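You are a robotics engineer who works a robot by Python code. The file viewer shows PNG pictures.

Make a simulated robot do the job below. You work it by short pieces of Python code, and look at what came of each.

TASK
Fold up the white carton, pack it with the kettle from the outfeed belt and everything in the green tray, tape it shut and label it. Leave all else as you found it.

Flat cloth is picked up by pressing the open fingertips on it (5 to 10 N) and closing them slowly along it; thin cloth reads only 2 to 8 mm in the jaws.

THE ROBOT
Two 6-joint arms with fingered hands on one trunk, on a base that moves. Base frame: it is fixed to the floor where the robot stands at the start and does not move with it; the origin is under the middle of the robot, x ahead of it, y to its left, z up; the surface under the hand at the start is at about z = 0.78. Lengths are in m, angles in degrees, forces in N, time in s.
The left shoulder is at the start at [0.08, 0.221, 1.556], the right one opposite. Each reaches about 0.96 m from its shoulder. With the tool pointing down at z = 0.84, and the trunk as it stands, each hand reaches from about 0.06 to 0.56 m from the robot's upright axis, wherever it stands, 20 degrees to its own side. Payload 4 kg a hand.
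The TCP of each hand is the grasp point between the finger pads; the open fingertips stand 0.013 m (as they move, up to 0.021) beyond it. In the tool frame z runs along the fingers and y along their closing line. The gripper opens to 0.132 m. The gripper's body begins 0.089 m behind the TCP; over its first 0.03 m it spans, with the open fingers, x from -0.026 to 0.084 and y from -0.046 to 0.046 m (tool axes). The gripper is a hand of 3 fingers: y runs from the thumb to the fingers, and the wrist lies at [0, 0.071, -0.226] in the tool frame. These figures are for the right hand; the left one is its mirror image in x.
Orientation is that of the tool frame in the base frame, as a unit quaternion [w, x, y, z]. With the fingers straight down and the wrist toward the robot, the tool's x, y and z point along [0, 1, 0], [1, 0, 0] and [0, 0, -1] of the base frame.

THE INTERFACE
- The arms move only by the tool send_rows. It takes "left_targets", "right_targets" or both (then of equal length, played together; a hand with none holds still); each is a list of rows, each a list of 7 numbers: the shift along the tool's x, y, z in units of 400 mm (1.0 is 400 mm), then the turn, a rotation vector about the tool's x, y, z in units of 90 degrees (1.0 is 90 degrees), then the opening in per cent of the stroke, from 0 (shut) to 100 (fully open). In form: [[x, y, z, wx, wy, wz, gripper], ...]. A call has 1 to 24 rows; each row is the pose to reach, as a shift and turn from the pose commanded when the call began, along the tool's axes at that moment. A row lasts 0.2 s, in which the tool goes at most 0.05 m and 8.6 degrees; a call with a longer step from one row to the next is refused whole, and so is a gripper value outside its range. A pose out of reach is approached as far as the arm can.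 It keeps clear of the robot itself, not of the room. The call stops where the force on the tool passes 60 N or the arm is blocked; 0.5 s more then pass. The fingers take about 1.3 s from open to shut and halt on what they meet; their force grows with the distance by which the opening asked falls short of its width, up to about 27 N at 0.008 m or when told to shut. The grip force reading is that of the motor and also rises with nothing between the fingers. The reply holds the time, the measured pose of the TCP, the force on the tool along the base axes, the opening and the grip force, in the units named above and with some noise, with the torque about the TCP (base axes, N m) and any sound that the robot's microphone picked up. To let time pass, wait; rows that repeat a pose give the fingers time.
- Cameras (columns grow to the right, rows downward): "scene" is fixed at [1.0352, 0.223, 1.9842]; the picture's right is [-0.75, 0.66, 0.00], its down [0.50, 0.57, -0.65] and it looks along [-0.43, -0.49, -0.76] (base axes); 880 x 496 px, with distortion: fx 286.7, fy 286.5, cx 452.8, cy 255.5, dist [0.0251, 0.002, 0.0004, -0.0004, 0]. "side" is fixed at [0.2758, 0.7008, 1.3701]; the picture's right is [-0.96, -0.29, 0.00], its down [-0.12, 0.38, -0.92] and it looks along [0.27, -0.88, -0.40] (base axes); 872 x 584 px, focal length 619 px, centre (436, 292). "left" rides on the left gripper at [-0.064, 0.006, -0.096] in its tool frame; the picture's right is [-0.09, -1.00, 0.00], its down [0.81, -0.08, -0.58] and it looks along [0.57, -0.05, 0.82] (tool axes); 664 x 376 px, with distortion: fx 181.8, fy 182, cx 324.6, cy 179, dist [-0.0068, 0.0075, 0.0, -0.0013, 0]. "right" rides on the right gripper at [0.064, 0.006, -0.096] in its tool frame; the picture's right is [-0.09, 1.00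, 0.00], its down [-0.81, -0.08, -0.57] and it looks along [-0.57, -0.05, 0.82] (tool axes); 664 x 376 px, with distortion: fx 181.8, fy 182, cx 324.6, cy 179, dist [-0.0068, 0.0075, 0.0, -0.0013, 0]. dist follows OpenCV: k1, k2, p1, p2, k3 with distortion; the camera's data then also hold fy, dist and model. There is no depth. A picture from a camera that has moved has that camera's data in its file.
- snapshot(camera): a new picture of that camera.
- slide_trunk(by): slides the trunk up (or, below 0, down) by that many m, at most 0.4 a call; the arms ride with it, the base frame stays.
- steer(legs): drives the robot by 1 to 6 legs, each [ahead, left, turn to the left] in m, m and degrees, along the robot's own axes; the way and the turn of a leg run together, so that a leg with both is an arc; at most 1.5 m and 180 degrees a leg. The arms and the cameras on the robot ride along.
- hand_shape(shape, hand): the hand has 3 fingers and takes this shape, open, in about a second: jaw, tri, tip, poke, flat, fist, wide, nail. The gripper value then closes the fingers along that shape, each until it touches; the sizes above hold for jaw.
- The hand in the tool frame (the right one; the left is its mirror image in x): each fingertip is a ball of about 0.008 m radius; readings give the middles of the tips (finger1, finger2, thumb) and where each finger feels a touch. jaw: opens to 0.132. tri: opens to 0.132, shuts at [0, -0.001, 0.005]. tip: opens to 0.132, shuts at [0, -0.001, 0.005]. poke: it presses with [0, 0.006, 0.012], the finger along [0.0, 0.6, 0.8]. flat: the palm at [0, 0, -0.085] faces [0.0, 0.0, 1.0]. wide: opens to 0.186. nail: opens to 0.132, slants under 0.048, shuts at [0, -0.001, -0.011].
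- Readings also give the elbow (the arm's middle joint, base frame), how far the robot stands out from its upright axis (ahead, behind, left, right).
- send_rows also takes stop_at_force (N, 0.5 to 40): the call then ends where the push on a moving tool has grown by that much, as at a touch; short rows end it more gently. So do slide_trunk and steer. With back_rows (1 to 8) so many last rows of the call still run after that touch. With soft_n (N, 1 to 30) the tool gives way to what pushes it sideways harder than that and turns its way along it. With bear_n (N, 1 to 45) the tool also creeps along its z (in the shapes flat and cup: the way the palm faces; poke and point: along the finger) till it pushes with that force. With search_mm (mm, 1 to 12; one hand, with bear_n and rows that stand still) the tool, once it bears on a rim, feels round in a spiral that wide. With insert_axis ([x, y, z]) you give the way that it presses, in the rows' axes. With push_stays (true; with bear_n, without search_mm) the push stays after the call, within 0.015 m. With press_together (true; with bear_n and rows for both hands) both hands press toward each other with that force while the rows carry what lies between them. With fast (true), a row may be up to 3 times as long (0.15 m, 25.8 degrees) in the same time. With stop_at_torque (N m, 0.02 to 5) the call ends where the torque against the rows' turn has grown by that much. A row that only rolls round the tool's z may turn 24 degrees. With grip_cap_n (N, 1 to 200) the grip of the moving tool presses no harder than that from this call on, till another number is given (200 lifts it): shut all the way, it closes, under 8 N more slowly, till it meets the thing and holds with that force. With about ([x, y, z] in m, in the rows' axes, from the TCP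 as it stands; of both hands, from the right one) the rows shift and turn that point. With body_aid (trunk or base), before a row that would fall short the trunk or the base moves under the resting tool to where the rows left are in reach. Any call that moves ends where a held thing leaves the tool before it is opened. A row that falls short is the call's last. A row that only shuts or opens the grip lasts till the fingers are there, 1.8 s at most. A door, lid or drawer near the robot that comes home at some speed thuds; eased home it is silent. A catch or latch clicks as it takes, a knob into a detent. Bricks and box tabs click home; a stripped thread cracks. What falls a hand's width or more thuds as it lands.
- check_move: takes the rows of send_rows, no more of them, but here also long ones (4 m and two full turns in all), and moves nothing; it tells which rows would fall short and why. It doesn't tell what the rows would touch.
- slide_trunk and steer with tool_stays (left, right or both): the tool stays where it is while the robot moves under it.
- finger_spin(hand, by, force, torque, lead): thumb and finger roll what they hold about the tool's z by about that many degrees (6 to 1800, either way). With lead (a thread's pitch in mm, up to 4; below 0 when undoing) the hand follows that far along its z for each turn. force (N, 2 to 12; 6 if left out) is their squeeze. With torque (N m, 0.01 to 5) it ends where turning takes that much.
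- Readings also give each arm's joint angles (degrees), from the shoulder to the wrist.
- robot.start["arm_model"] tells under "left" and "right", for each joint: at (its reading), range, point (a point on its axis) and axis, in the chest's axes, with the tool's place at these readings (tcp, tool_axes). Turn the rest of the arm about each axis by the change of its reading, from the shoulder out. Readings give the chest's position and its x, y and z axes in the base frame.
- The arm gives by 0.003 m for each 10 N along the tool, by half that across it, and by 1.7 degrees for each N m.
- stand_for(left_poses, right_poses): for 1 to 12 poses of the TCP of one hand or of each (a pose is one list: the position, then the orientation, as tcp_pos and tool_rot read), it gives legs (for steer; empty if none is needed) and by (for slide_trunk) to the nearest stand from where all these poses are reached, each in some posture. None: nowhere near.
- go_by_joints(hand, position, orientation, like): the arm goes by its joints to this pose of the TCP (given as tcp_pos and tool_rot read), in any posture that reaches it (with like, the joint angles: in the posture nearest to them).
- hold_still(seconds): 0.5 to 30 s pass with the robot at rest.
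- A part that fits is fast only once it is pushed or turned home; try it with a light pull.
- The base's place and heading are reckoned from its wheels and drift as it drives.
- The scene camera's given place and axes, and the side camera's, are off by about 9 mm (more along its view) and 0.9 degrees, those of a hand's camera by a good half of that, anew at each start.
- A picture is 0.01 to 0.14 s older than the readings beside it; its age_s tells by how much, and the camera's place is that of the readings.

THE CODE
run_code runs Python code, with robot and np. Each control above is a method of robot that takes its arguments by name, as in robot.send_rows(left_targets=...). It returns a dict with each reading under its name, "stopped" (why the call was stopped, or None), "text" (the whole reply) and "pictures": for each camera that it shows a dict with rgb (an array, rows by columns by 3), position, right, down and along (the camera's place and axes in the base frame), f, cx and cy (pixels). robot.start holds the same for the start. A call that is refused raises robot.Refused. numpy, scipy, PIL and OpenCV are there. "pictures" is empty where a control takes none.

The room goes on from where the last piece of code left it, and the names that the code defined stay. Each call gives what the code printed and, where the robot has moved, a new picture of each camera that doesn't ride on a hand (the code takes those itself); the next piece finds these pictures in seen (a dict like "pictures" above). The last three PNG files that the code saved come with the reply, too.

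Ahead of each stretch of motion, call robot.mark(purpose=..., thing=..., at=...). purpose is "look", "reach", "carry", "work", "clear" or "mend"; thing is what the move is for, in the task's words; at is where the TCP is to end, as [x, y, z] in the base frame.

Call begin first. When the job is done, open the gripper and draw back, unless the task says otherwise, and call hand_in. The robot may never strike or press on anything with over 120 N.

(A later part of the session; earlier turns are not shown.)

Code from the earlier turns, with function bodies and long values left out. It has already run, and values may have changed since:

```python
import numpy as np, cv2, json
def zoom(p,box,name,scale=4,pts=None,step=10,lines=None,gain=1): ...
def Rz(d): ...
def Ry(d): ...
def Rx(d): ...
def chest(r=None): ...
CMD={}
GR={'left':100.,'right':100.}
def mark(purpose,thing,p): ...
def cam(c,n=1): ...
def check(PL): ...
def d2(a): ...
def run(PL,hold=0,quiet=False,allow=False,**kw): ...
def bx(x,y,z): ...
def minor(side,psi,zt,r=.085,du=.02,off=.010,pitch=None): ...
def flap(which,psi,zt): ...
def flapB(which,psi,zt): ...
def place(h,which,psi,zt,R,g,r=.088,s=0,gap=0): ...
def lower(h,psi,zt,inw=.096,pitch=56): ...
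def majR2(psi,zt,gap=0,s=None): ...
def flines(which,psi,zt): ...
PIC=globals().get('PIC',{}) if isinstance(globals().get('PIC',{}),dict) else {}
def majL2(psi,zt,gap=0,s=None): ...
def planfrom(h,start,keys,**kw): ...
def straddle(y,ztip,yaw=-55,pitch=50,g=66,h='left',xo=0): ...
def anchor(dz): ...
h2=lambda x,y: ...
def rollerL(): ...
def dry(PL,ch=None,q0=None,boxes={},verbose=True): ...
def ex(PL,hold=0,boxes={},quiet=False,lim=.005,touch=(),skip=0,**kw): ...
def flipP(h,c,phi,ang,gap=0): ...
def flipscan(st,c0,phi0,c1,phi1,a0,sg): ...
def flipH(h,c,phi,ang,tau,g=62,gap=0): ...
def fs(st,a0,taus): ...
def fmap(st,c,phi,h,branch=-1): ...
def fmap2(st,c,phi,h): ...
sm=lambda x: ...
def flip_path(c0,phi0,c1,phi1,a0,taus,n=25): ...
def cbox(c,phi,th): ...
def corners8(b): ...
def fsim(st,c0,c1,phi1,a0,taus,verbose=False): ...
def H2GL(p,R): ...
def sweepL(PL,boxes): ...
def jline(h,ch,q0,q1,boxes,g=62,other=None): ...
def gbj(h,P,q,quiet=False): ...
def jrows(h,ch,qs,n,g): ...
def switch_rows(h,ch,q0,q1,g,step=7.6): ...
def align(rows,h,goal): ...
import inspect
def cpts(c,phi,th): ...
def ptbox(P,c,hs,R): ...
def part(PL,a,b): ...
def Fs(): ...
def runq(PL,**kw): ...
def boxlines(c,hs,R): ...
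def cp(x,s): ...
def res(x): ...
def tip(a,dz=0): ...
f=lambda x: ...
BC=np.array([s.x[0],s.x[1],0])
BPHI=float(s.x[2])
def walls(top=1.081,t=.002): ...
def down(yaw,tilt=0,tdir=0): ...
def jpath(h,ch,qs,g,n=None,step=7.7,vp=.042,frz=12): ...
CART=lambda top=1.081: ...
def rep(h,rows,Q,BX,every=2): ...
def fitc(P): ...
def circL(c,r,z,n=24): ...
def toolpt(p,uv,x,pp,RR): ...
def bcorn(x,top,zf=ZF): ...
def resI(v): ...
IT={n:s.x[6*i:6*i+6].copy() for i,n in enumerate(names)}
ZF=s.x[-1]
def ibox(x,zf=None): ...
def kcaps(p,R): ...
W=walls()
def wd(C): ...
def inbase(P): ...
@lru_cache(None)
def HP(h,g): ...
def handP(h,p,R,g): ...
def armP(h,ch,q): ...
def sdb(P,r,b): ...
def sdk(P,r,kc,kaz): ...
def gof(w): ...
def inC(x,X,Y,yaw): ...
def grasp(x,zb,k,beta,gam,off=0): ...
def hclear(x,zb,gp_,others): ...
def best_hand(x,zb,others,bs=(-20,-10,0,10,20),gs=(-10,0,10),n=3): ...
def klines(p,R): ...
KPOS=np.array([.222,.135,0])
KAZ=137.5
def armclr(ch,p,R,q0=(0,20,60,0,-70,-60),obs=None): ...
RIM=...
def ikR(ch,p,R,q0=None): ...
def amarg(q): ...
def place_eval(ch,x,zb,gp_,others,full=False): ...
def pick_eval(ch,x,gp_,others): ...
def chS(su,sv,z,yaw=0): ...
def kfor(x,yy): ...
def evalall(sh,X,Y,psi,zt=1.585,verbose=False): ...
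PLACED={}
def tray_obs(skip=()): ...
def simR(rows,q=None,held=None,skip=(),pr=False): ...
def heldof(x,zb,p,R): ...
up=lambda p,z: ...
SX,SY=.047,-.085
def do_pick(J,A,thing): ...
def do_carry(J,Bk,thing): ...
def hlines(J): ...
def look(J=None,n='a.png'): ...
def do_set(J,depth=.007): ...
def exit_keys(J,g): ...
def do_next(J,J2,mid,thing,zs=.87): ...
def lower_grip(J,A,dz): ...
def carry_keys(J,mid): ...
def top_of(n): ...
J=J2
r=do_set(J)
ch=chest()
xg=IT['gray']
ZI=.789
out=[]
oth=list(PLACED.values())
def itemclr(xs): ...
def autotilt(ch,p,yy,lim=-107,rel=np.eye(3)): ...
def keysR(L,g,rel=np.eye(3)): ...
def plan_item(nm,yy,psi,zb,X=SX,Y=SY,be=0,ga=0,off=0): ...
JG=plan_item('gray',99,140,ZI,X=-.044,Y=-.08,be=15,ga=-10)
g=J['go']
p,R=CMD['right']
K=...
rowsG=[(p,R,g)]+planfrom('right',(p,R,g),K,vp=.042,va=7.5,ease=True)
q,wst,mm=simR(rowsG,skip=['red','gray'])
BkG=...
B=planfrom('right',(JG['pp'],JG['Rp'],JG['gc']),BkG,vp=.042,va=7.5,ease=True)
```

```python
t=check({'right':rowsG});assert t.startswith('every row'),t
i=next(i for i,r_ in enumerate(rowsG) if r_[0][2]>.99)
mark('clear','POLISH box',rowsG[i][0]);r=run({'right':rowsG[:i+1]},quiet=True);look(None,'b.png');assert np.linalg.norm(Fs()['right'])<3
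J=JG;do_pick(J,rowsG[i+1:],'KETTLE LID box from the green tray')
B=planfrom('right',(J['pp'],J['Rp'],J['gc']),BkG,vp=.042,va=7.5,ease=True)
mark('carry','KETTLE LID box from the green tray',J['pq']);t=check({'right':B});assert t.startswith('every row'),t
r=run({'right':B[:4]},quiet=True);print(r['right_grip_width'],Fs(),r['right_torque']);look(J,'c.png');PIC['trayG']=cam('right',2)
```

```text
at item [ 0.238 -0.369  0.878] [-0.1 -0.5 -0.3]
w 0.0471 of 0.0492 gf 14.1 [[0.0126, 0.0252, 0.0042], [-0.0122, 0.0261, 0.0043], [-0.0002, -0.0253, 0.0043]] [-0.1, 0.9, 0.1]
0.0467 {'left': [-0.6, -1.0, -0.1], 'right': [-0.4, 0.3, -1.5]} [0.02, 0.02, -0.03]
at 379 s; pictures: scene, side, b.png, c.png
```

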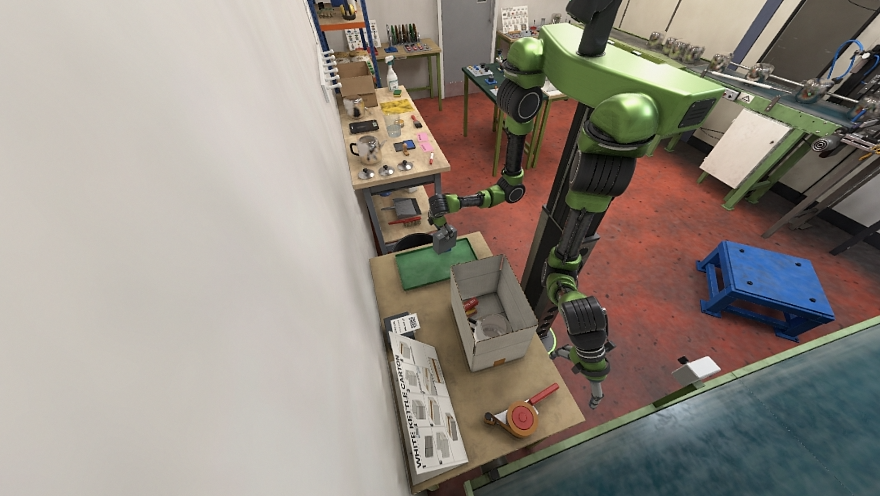

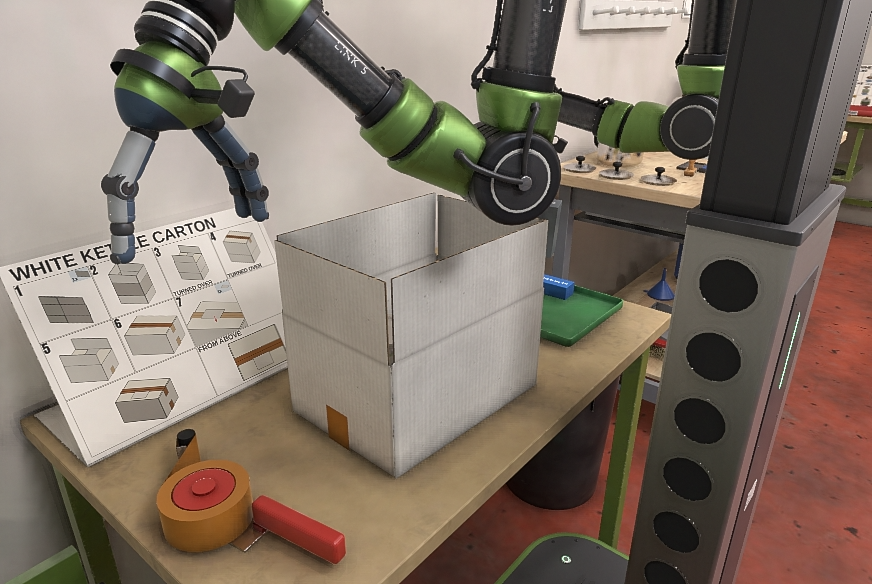

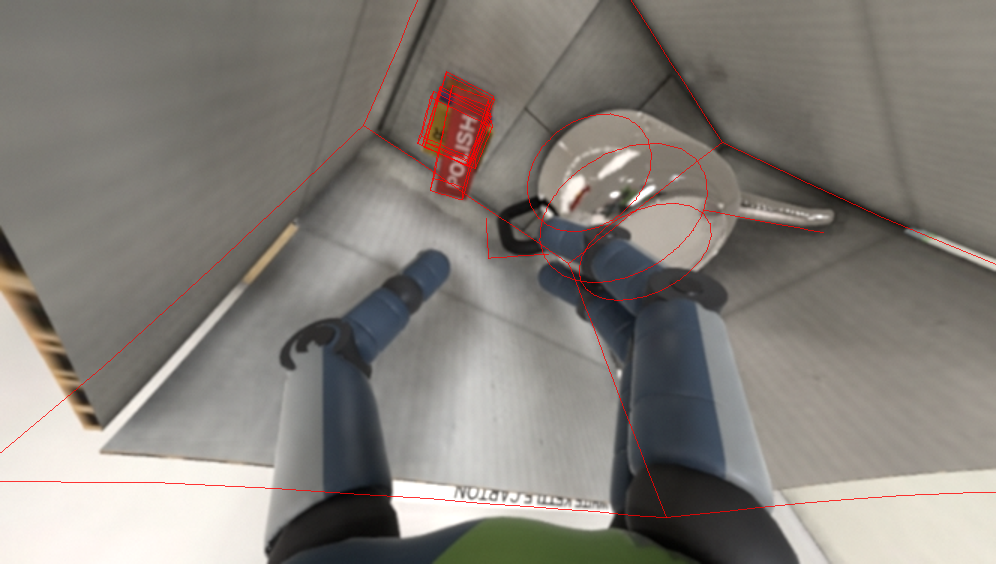

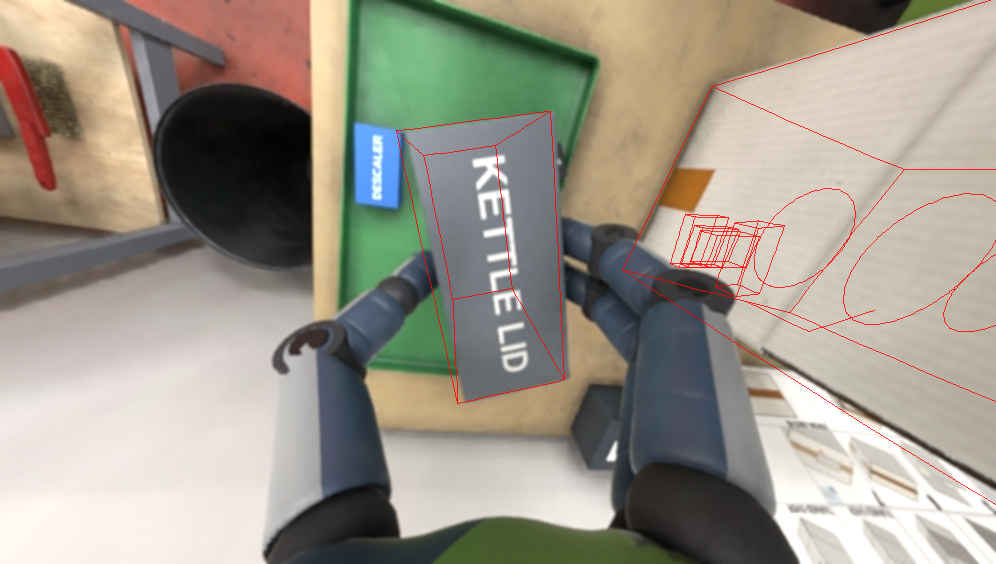

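```python
r=run({'right':B[4:]},quiet=True);print(Fs(),r['right_grip_width']);look(J,'a.png');assert np.linalg.norm(np.array(Fs()['right'])-[0,0,-1.2])<2
r=do_set(J);print(top_of('gray'),PLACED['gray'][0]);assert r['stopped']
ch=chest();oth=list(PLACED.values());cg=PLACED['gray'][0];cr=PLACED['red'][0]
def search(nm,c,zb,psis,others_tray):
    x=IT[nm];out=[]
    for k in range(4):
      for be in(-15,0,15):
        for ga in(-10,0,10):
            pe=pick_eval(ch,x,(k,be,ga,0),others_tray)
            if pe['m']<6 or pe['h']<.002 or pe['top']>-.003: continue
            for psi in psis(k):
                xs=np.array([c[0],c[1],psi-90*k,*x[3:6]]);pl=place_eval(ch,xs,zb,(k,be,ga,0),oth)
                if pl['m']>=5: out.append((round(min(pl['h'],pl['a'],pe['h']),3),k,round(x[2]+90*k),be,ga,psi,'pick',round(pe['h'],3),round(float(pe['m'])),round(float(np.degrees(pe['q'][5]))),'place',round(float(pl['h']),3),round(pl['a'],3),round(float(pl['m']))))
    for o in sorted(out,reverse=True)[:8]: print(o)
print('blue');search('blue',cg,top_of('gray'),lambda k:(140,) if k%2 else (50,230),[ibox(IT['black'])])
print('black');search('black',cr,top_of('red'),lambda k:(106,120,135,150),[])
```

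```text
{'left': [-0.2, 0.0, 0.2], 'right': [-0.3, 0.1, -1.3]} 0.0463
set: stopped in row 4 (right hand): the force [ 0.162 -0.009  0.879] dz -0.001 [-0.7, -0.6, 0.5] 0.0456
0.8954117242460302 [ 0.16  -0.009  0.842]
blue
(np.float64(0.003), 2, 185, 0, 0, 230, 'pick', 0.011, 26, 121, 'place', 0.003, 0.014, 10)
(np.float64(0.003), 0, 5, 0, 0, 230, 'pick', 0.019, 11, -21, 'place', 0.003, 0.014, 10)
(np.float64(-0.048), 1, 95, 15, 10, 140, 'pick', 0.003, 36, -83, 'place', -0.048, -0.018, 6)
(np.float64(-0.083), 2, 185, 15, 0, 230, 'pick', 0.012, 9, 148, 'place', -0.083, 0.006, 23)
(np.float64(-0.083), 0, 5, 15, 0, 230, 'pick', 0.017, 11, -35, 'place', -0.083, 0.006, 23)
(np.float64(-0.115), 1, 95, -15, 10, 140, 'pick', 0.003, 47, -57, 'place', -0.115, 0.014, 15)
black
(0.009, 2, 210, -15, 10, 106, 'pick', 0.009, 37, 100, 'place', 0.009, 0.013, 8)
(0.008, 2, 210, 0, 10, 135, 'pick', 0.008, 15, 100, 'place', 0.009, 0.018, 20)
(0.008, 2, 210, 0, 10, 120, 'pick', 0.008, 15, 100, 'place', 0.009, 0.028, 12)
(0.008, 2, 210, 0, 10, 106, 'pick', 0.008, 15, 100, 'place', 0.012, 0.038, 6)
(0.007, 2, 210, 0, 0, 135, 'pick', 0.007, 19, 134, 'place', 0.008, 0.023, 23)
(0.007, 2, 210, 0, 0, 120, 'pick', 0.007, 19, 134, 'place', 0.012, 0.027, 15)
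(np.float64(0.007), 2, 210, 0, 0, 106, 'pick', 0.007, 19, 134, 'place', 0.007, 0.031, 9)
(0.006, 2, 210, -15, 0, 120, 'pick', 0.006, 37, 118, 'place', 0.007, 0.01, 22)
at 385 s; pictures: scene, side, a.png
```

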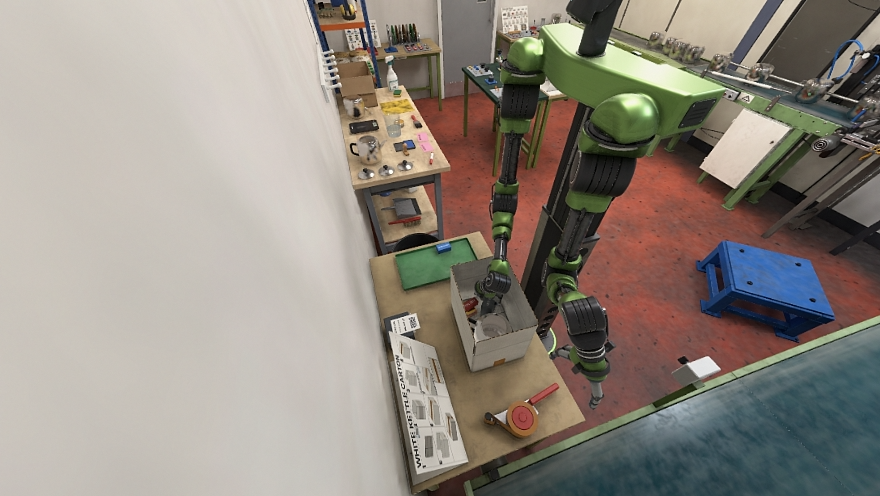

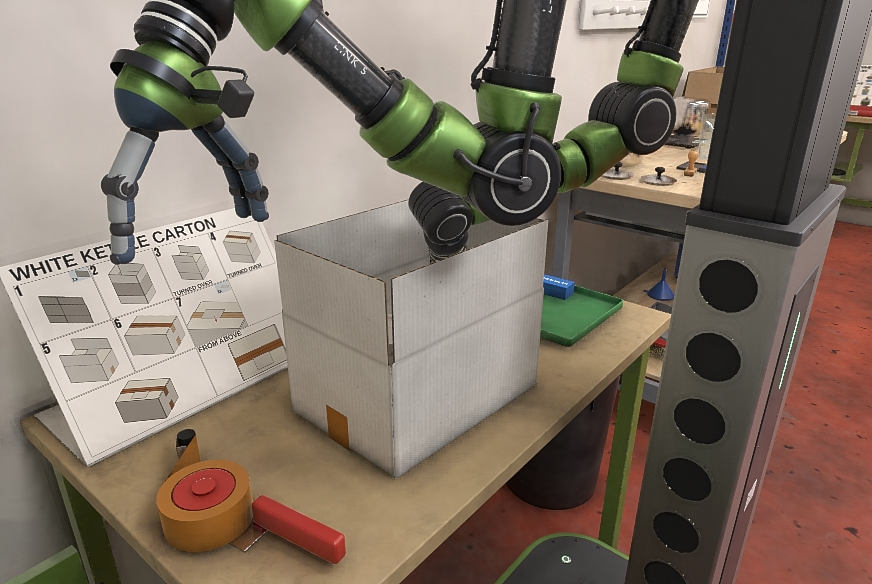

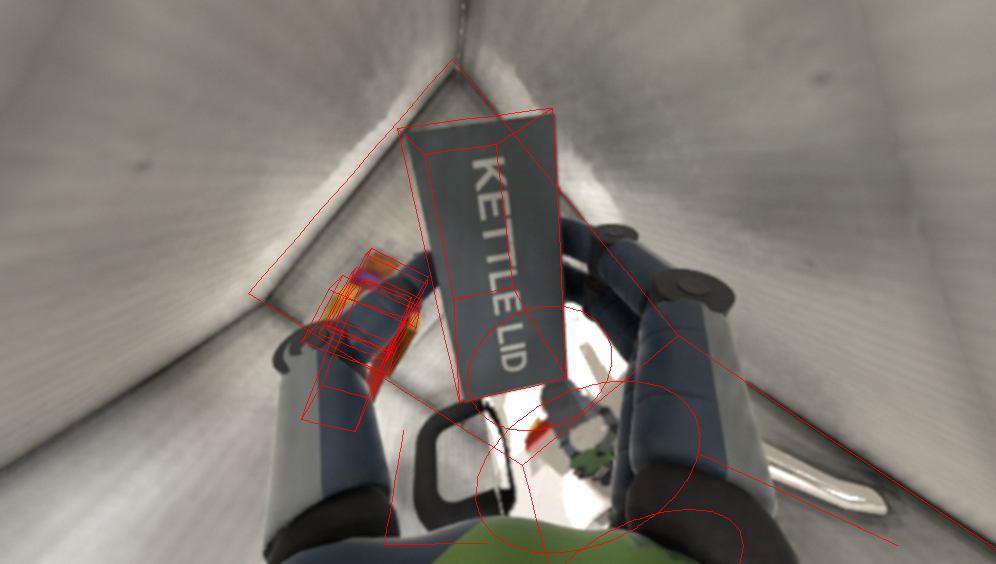

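```python
J2=plan_item('black',30,112,top_of('red'),X=SX+.001,Y=SY+.001,off=.003);print(J2['pp'],J2['Rp'][:,0])
g=gof(.061);p,R=CMD['right']
K=[(up(p,.93),R,g)]+keysR([(bx(-.035,-.074,1.0),140)],g,JG['rel'])+keysR([(bx(-.005,-.07,1.10),135),((.235,-.135,1.115),120),((.235,-.225,1.03),85),((.222,-.265,.92),50)],J2['go'])
rows=[(p,R,g)]+planfrom('right',(p,R,g),K,vp=.042,va=7.5,ease=True)
q,wst,mm=simR(rows,skip=['gray'],pr=False)
A=planfrom('right',rows[-1],keysR([(up(J2['pp'],.86),J2['yy']+4)],J2['go'])+[(J2['pp'],J2['Rp'],J2['go'])],vp=.03,va=7,ease=True)
_=simR(A,q,skip=['black'])
assert mm>3 and min(v[1] for v in wst.values())>.004
t=check({'right':rows});assert t.startswith('every row'),t
i=next(i for i,r_ in enumerate(rows) if r_[0][2]>1.0)
mark('clear','KETTLE LID box',rows[i][0]);r=run({'right':rows[:i+1]},quiet=True);look(None,'b.png');assert np.linalg.norm(Fs()['right'])<3
mark('reach','WHISTLE box from the green tray',J2['pp']);r=run({'right':rows[i+1:]})
PIC['tray4']=p=cam('right',4);ls=boxlines(*ibox(IT['black']))+boxlines(*ibox(IT['blue']))+sum([boxlines(*b) for b in RIM],[])
zoom(p,(200,40,460,240),'a.png',4,step=10,lines=ls,gain=1.6)
```

```text
[ 0.212 -0.27   0.817] [-0.503  0.864  0.   ]
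n 22 margin 8 step 13 {'hand': ('wr', 0.012, 9), 'arm': ('wr', 0.017, 0)} end [ -24.  -20.  106.  -19. -106.  -25.]
n 6 margin 8 step 8 {'hand': ('rim0', 0.002, 5), 'arm': ('wr', 0.068, 5)} end [ -18.   -6.   74.   -8. -107.  -12.]
left [0.143 0.451 1.19 ] z [-0. -0. -1.] y [ 0.15 -0.99  0.  ] F [-0.3 -0.3  0.1]  T [0.03 0.01 0.03] w 0.1223 gf 0.0 q [  58.    1.  133.  -25. -100. -152.]
right [ 0.22  -0.266  0.922] z [ 0.27  0.06 -0.96] y [0.61 0.76 0.22] F [-0.2 -0.7 -0.4]  T [0.   0.   0.01] w 0.046 gf 0.1 q [ -25.  -21.  107.  -20. -107.  -24.]
t 391.0 []
at 391 s; pictures: scene, side, b.png, a.png
```

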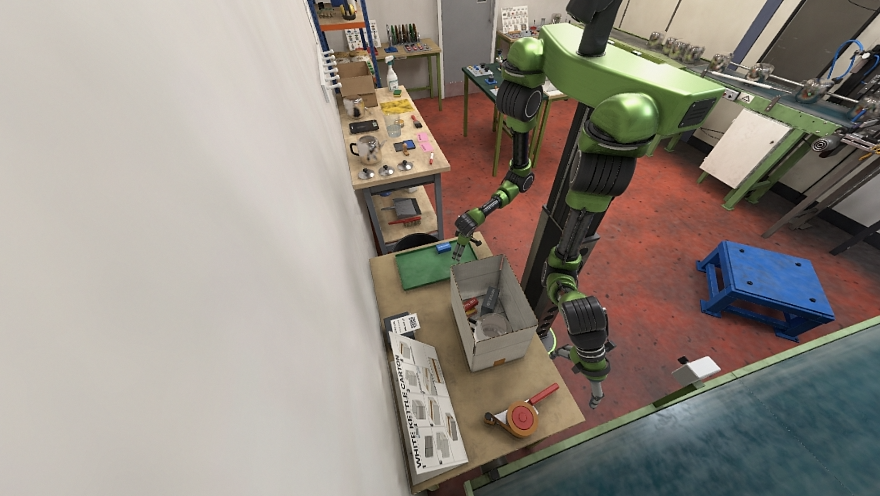

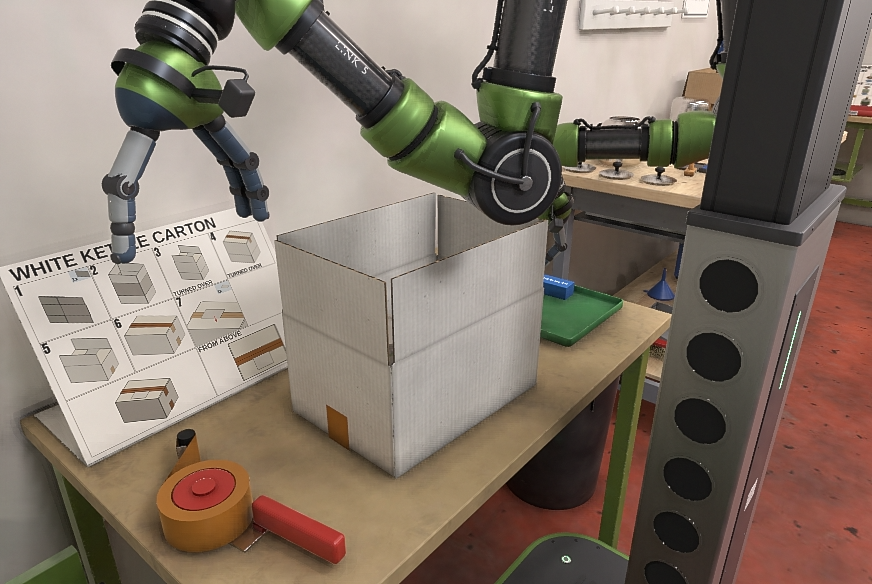

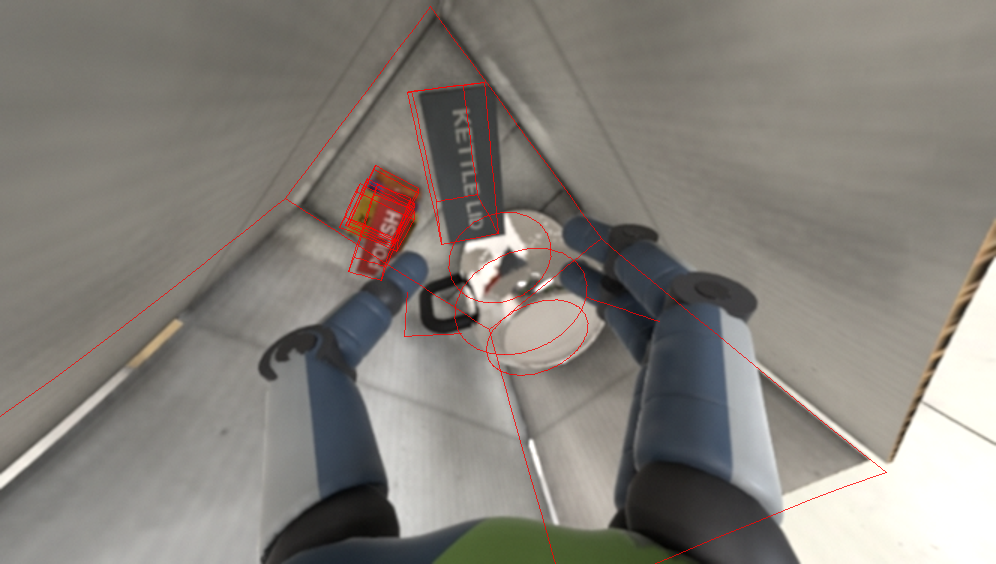

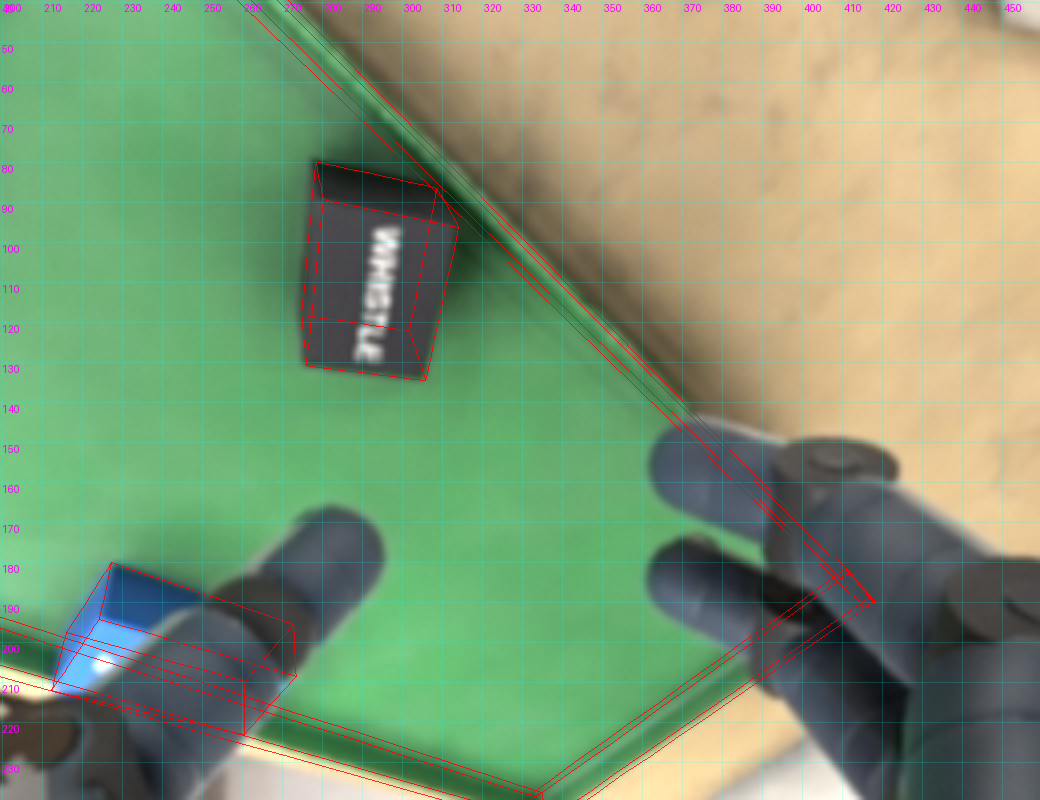

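```python
c,hs,Rg=PLACED['gray'];PLACED['gray']=(c+d2(140)*.005,hs,Rz(50))
J=plan_item('black',30,114,top_of('red'),X=SX+.001,Y=SY+.002,off=-.003)
A=planfrom('right',(*CMD['right'],GR['right']),keysR([(up(J['pp'],.86),J['yy']+4)],J['go'])+[(J['pp'],J['Rp'],J['go'])],vp=.03,va=7,ease=True)
q,wst,mm=simR(A,skip=['black']);assert mm>3 and min(v[1] for v in wst.values())>.002
Bk=keysR([(up(J['pp'],.86),J['yy']+5),((.235,-.255,.96),62),((.255,-.21,1.07),100),((.26,-.125,1.135),128),(bx(.035,-.062,1.11),138),(bx(.04,-.07,1.0),126),(up(J['pq'],J['pq'][2]+.04),J['psi'])],J['gc'])+[(J['pq']+[0,0,.009],J['Rq'],J['gc'])]
do_pick(J,A,'WHISTLE box from the green tray')
r=do_carry(J,Bk,'WHISTLE box from the green tray');look(J);assert r['right_grip_width']>.025
```

```text
n 6 margin 8 step 8 {'hand': ('rim0', 0.003, 5), 'arm': ('wr', 0.073, 5)} end [ -17.   -5.   73.   -9. -107.  -13.]
at item [ 0.214 -0.274  0.818] [-0.5  0.5 -0.1]
w 0.033 of 0.0335 gf 14.4 [[0.0117, 0.0183, 0.0049], [-0.0108, 0.0182, 0.0053], [0.0, -0.0173, 0.0031]] [-0.4, -0.2, 0.1]
n 24 margin 8 step 10 {'hand': ('wf', 0.009, 23), 'arm': ('wr', 0.035, 23), 'item': ('rim0', 0.0, 0)} end [ -57.   12.   70.  -34. -104.  -59.]
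left [0.143 0.452 1.189] z [-0. -0. -1.] y [ 0.15 -0.99  0.  ] F [-0.1 -0.5  0.5]  T [ 0.   -0.01 -0.03] w 0.1223 gf 0.0 q [  58.    1.  133.  -25. -100. -152.]
right [ 0.255 -0.017  0.912] z [-0.   -0.01 -1.  ] y [-0.4   0.92 -0.  ] F [-0.1 -0.4 -0.7]  T [ 0.02  0.01 -0.01] w 0.0319 gf 14.0 q [ -57.   12.   71.  -34. -105.  -59.]
t 399.0 ['right_touch: [[0.0118, 0.0166, 0.0055], [-0.0115, 0.017, 0.005], [0.001, -0.018, 0.0035]]']
at 399 s; pictures: scene, side, a.png
```

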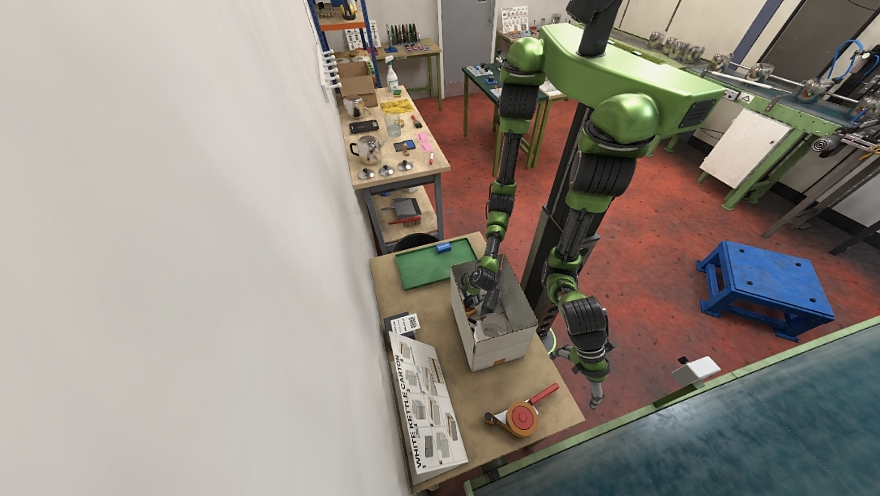

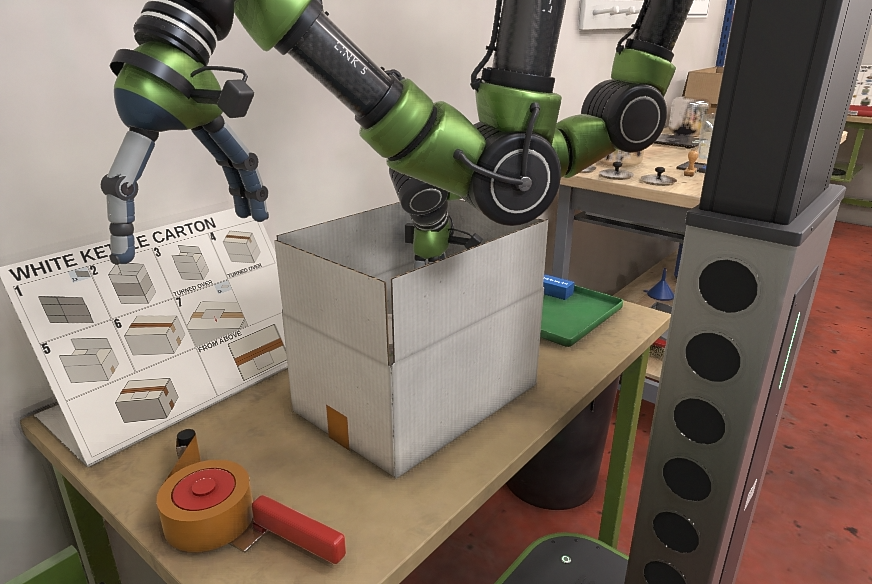

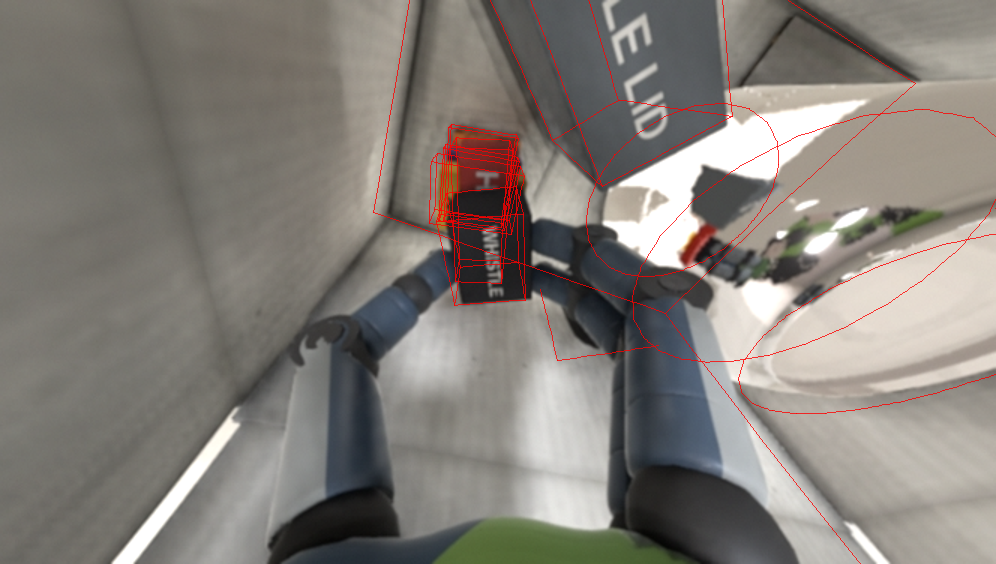

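```python
J['pq']=J['pq']+[0,-.0035,0]
r=do_set(J);assert r['stopped'];JB=J
oth=list(PLACED.values());cg=PLACED['gray'][0];x=IT['blue'];out=[]
for k,be,ga in[(0,0,0),(0,10,0),(0,0,-10),(0,10,-10),(0,15,0)]:
    pe=pick_eval(ch,x,(k,be,ga,0),[])
    for s_ in(0,.012,.024):
        for psi in(125,140,155,170):
            c=cg+d2(50)*s_;xs=np.array([c[0],c[1],psi-90*k,*x[3:6]]);pl=place_eval(ch,xs,top_of('gray'),(k,be,ga,0),oth)
            P=bcorn(xs,0,top_of('gray')+.005);G=np.vstack([np.linspace(P[i],P[(i+1)%4],8) for i in range(4)]);ic=min(sdk(G,np.zeros(32),KPOS,KAZ),sdb(G,np.zeros(32),PLACED['black']))
            out.append((round(min(pl['h'],pl['a'],pe['h'],ic),3),k,be,ga,s_,psi,'pick',round(pe['h'],3),round(float(pe['m'])),'place',round(float(pl['h']),3),round(pl['a'],3),round(float(pl['m'])),round(ic,3)))
for o in sorted(out,reverse=True)[:10]: print(o)
```

```text
set: stopped in row 3 (right hand): the force [ 0.254 -0.018  0.908] dz 0.0051 [-0.2, -0.1, 0.3] 0.032
(0.018, 0, 10, -10, 0.012, 125, 'pick', 0.019, 17, 'place', 0.018, 0.038, 8, 0.023)
(0.017, 0, 15, 0, 0.024, 125, 'pick', 0.017, 11, 'place', 0.019, 0.035, 4, 0.017)
(0.017, 0, 10, -10, 0.024, 125, 'pick', 0.019, 17, 'place', 0.018, 0.04, 8, 0.017)
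(np.float64(0.016), 0, 10, -10, 0.012, 140, 'pick', 0.019, 17, 'place', 0.016, 0.038, 13, 0.021)
(np.float64(0.016), 0, 10, -10, 0, 125, 'pick', 0.019, 17, 'place', 0.016, 0.036, 7, 0.033)
(np.float64(0.013), 0, 15, 0, 0.012, 125, 'pick', 0.017, 11, 'place', 0.013, 0.029, 3, 0.023)
(np.float64(0.013), 0, 0, -10, 0.024, 125, 'pick', 0.021, 19, 'place', 0.013, 0.033, 13, 0.017)
(np.float64(0.01), 0, 0, -10, 0.012, 140, 'pick', 0.021, 19, 'place', 0.01, 0.026, 19, 0.021)
(0.008, 0, 10, -10, 0.024, 140, 'pick', 0.019, 17, 'place', 0.008, 0.04, 14, 0.02)
(np.float64(0.008), 0, 10, -10, 0, 140, 'pick', 0.019, 17, 'place', 0.008, 0.033, 13, 0.027)
at 400 s; pictures: scene, side
```

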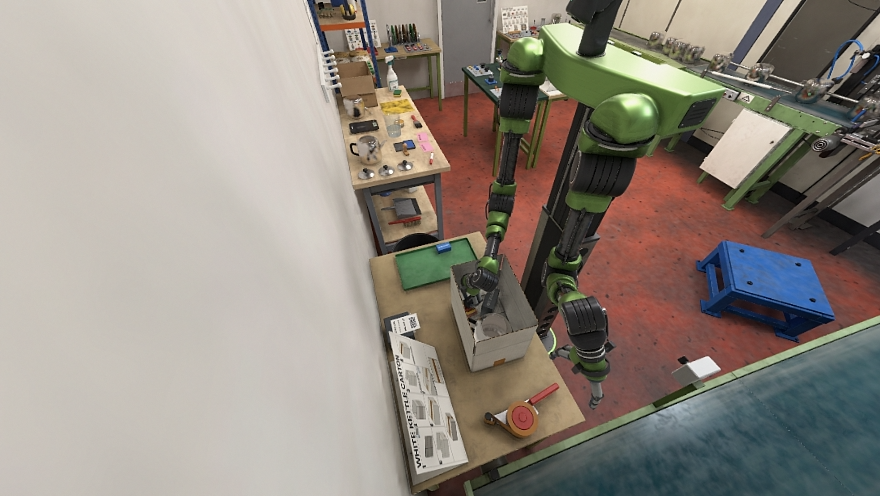

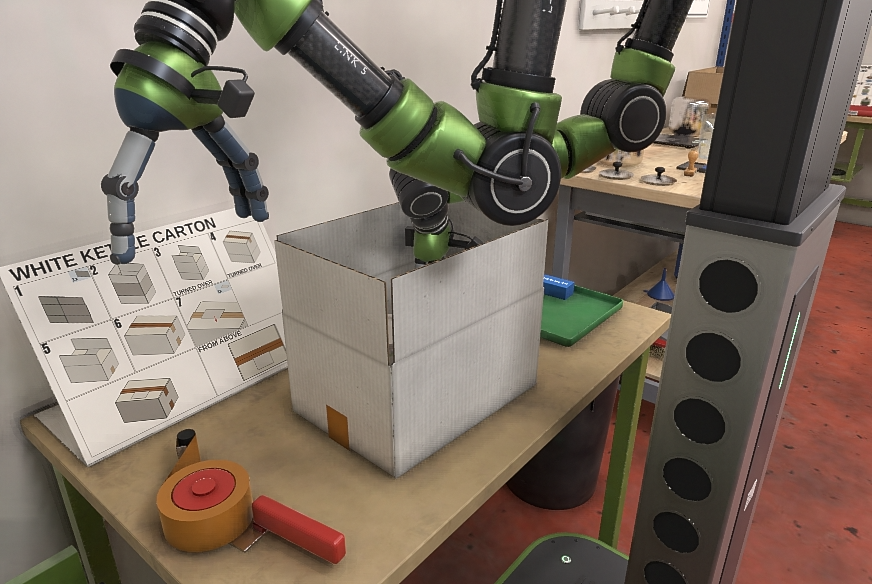

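```python
c=cg+d2(50)*.009;cc=(c-BC)@Rz(BPHI)
J2=plan_item('blue',5,134,top_of('gray'),X=cc[0],Y=cc[1],be=10,ga=-5);rel=J2['rel']
print(grasp(IT['blue'],ZF,0,10,-5)[3],J2['pp'],J2['pq'],pick_eval(ch,IT['blue'],(0,10,-5,0),[]),place_eval(ch,J2['xs'],top_of('gray'),(0,10,-5,0),oth))
g=JB['go'];p,R=CMD['right']
K=keysR([(up(p,p[2]+.035),JB['psi']),(bx(.04,-.07,1.01),126),(bx(.035,-.062,1.10),132),((.265,-.135,1.115),120)],g)+keysR([((.275,-.29,1.02),75),((.262,-.41,.91),28),(up(J2['pp'],.855),J2['yy']+3)],J2['go'],rel)+[(J2['pp'],J2['Rp'],J2['go'])]
rows=[(p,R,g)]+planfrom('right',(p,R,g),K,vp=.042,va=7.8,ease=True)
q,wst,mm=simR(rows,skip=['black','blue']);assert mm>3 and min(v[1] for v in wst.values())>.003
Bk=keysR([(up(J2['pp'],.855),J2['yy']+3),((.265,-.40,.93),35),((.28,-.29,1.04),80),((.265,-.14,1.135),122),(bx(0,-.06,1.12),134),(bx(-.025,-.065,1.02),134)],J2['gc'],rel)+[(up(J2['pq'],J2['pq'][2]+.04),J2['Rq'],J2['gc']),(J2['pq']+[0,0,.009],J2['Rq'],J2['gc'])]
B=planfrom('right',(J2['pp'],J2['Rp'],J2['gc']),Bk,vp=.042,va=7.5,ease=True);_,wst,mm=simR([(p,R,gof(J2['w'])) for p,R,g in B],q,held=J2['held'],skip=['blue']);assert mm>3 and min(v[1] for v in wst.values())>.003
t=check({'right':rows});assert t.startswith('every row'),t
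i=next(i for i,r_ in enumerate(rows) if r_[0][2]>1.0)
mark('clear','WHISTLE box',rows[i][0]);r=run({'right':rows[:i+1]},quiet=True);look(None,'b.png');assert np.linalg.norm(Fs()['right'])<3
J=J2;do_pick(J,rows[i+1:],'DESCALER box from the green tray')
r=do_carry(J,Bk,'DESCALER box from the green tray');look(J);assert r['right_grip_width']>.06
```

```text
-0.007933008974491451 [ 0.251 -0.439  0.807] [0.163 0.002 0.917] {'h': 0.016999914787130727, 'm': np.float64(14.115402116942112), 'q': array([ 0.432,  0.053,  1.093, -0.16 , -1.761, -0.548]), 'top': np.float64(-0.007933008974491451)} {'h': np.float64(-0.0006567756929704086), 'a': 0.02357311327547818, 'm': np.float64(9.620251394980999), 'top': np.float64(-0.007933008974491451), 'q': array([-1.155,  0.145,  1.326, -0.516, -1.839, -1.286])}
n 27 margin 8 step 11 {'hand': ('wf', 0.009, 0), 'arm': ('wr', 0.032, 0)} end [  25.    3.   63.   -9. -101.  -31.]
n 28 margin 4 step 11 {'hand': ('wn', 0.02, 27), 'arm': ('wn', 0.031, 27), 'item': ('in_gray', 0.009, 27)} end [ -66.    8.   78.  -30. -107.  -74.]
at item [ 0.25  -0.44   0.807] [-0.1  1.2  0.2]
w 0.0688 of 0.0742 gf 14.1 [[0.0115, 0.0383, 0.0051], [-0.0111, 0.0372, 0.0048], [-0.0001, -0.0381, 0.004]] [0.1, 0.4, 0.7]
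n 28 margin 4 step 11 {'hand': ('wn', 0.02, 27), 'arm': ('wn', 0.031, 27), 'item': ('in_gray', 0.009, 27)} end [ -66.    9.   77.  -30. -107.  -74.]
left [0.143 0.451 1.189] z [-0.01 -0.   -1.  ] y [ 0.15 -0.99  0.  ] F [ 0.1 -0.3  0.7]  T [ 0.01  0.04 -0.03] w 0.1223 gf 0.1 q [  58.    1.  133.  -25. -101. -152.]
right [0.163 0.001 0.924] z [-0.19 -0.06 -0.98] y [-0.68  0.73  0.08] F [-0.6  0.5 -0.8]  T [0.01 0.   0.  ] w 0.0687 gf 14.3 q [ -67.    8.   78.  -30. -107.  -74.]
t 415.6 ['right_touch: [[0.0123, 0.0382, 0.0052], [-0.0115, 0.0375, 0.0043], [-0.0005, -0.0375, 0.0039]]']
at 416 s; pictures: scene, side, b.png, a.png
```

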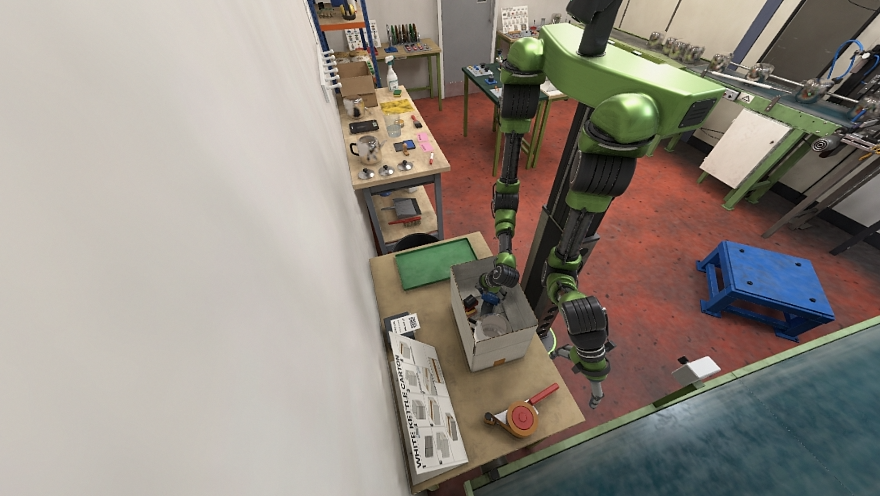

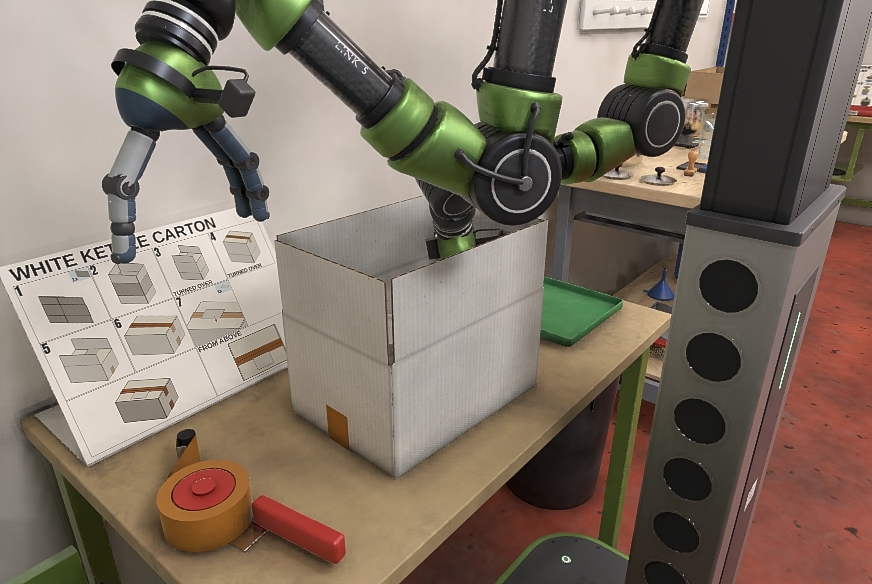

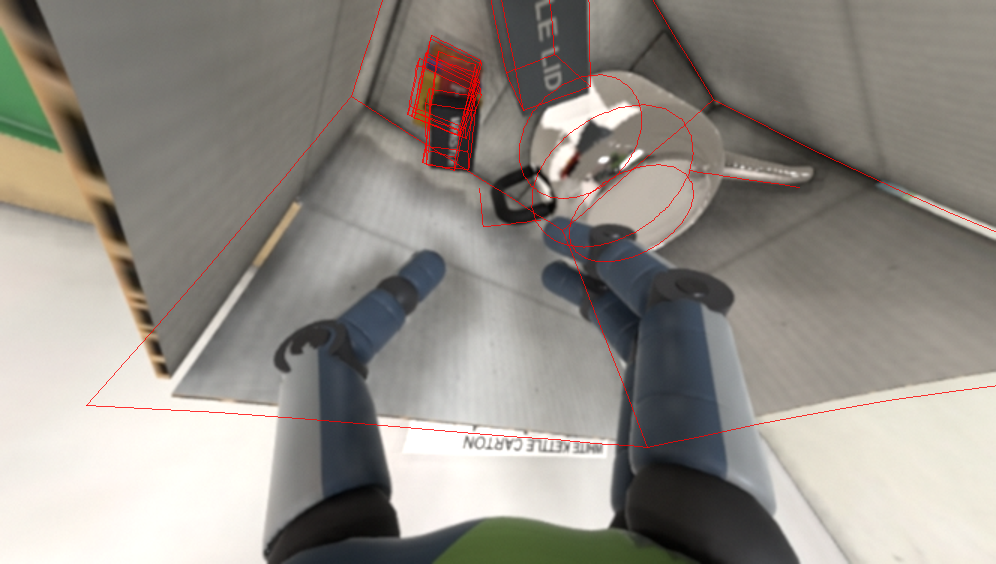

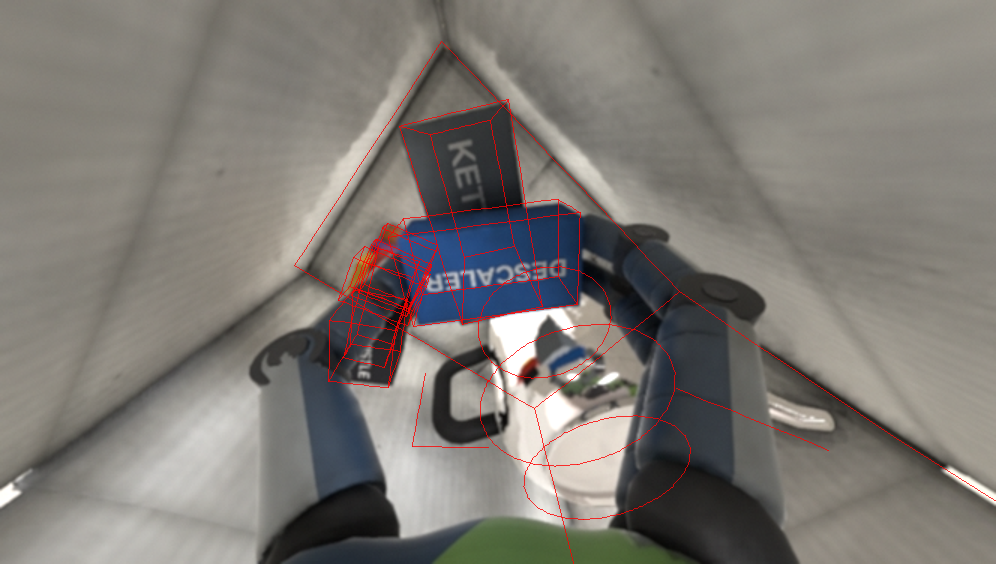

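```python
r=do_set(J);assert r['stopped'];print(top_of('blue'))
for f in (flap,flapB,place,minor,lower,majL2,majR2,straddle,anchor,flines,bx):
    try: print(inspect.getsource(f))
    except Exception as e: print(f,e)
import linecache
ks=sorted([k for k in linecache.cache if k.startswith('code')],key=lambda s:int(s[4:]));print(len(ks))
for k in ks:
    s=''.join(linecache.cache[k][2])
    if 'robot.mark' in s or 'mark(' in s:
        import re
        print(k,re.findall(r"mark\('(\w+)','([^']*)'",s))
```

```text
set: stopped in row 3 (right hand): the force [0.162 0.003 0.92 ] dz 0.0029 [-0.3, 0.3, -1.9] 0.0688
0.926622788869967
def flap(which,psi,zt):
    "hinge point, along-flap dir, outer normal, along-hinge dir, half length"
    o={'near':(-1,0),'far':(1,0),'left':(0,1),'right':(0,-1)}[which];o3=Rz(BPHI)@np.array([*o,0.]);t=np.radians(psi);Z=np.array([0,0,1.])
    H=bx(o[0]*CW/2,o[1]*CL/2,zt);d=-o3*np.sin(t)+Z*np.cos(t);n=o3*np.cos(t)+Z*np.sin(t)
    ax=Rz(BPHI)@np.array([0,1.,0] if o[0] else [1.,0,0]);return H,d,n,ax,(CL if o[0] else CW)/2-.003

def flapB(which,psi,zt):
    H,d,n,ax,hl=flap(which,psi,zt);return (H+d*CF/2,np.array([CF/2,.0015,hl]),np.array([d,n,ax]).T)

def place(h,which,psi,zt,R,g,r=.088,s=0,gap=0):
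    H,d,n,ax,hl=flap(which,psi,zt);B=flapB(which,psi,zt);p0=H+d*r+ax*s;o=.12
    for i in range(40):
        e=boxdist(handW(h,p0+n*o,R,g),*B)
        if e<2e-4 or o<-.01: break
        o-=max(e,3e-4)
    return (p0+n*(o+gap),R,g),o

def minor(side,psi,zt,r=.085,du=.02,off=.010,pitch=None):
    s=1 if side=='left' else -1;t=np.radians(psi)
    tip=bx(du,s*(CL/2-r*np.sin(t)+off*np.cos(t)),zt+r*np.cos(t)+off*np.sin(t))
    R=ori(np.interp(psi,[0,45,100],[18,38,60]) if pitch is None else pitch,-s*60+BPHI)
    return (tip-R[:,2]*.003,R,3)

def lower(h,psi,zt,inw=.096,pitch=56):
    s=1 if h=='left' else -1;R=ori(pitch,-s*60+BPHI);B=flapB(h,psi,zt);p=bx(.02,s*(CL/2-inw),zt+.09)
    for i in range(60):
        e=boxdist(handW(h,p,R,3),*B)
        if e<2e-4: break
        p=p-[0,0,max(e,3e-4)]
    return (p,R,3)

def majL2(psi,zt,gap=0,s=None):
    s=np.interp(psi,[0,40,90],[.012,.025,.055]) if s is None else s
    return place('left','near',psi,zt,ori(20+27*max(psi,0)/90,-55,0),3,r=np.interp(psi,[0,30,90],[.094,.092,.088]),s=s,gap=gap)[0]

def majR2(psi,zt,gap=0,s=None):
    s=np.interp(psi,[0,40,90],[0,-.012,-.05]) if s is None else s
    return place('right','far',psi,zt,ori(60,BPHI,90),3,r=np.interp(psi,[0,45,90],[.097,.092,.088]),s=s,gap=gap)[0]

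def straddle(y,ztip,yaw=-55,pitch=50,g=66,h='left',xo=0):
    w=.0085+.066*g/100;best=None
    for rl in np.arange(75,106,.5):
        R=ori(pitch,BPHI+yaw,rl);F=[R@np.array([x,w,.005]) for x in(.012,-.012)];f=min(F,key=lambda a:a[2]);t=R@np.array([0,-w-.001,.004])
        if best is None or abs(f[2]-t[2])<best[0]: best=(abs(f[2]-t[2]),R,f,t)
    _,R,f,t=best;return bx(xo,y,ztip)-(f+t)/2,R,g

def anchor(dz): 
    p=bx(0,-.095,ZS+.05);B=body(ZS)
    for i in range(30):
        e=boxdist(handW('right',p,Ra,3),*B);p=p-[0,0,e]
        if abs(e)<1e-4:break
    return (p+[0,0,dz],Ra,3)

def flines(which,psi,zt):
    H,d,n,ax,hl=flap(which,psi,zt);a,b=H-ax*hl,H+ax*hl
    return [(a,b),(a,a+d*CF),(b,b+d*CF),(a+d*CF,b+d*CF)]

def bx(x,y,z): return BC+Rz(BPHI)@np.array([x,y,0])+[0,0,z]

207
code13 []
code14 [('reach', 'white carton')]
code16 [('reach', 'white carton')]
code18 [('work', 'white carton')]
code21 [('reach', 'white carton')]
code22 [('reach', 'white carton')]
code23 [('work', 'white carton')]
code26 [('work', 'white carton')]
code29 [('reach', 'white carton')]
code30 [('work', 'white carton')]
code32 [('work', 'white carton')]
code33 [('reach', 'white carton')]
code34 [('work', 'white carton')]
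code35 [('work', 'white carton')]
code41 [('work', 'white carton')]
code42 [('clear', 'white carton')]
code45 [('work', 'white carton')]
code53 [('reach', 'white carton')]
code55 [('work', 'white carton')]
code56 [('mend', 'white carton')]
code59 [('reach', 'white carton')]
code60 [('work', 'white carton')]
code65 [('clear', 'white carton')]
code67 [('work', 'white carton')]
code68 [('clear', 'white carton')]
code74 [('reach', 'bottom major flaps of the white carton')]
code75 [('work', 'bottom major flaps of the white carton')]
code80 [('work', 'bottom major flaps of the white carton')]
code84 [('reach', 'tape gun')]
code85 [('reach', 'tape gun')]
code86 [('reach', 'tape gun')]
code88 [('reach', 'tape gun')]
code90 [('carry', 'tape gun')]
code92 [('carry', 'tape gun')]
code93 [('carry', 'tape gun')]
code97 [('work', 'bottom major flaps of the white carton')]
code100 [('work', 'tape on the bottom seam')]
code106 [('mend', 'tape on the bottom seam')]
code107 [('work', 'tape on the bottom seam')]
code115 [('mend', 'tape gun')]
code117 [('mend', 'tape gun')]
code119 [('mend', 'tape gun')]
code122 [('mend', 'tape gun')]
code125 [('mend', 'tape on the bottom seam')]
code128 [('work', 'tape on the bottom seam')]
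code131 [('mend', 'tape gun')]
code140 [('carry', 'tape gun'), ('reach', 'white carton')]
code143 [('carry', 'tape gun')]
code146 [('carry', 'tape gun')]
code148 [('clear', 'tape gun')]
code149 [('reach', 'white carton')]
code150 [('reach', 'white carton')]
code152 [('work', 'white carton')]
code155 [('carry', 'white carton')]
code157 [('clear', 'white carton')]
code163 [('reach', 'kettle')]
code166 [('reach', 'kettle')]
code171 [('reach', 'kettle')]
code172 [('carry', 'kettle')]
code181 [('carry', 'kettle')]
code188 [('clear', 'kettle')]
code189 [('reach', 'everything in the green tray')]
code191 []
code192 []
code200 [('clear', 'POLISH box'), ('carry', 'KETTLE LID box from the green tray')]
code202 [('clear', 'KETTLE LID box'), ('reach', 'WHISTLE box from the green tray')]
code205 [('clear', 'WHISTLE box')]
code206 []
at 417 s; pictures: scene, side
```

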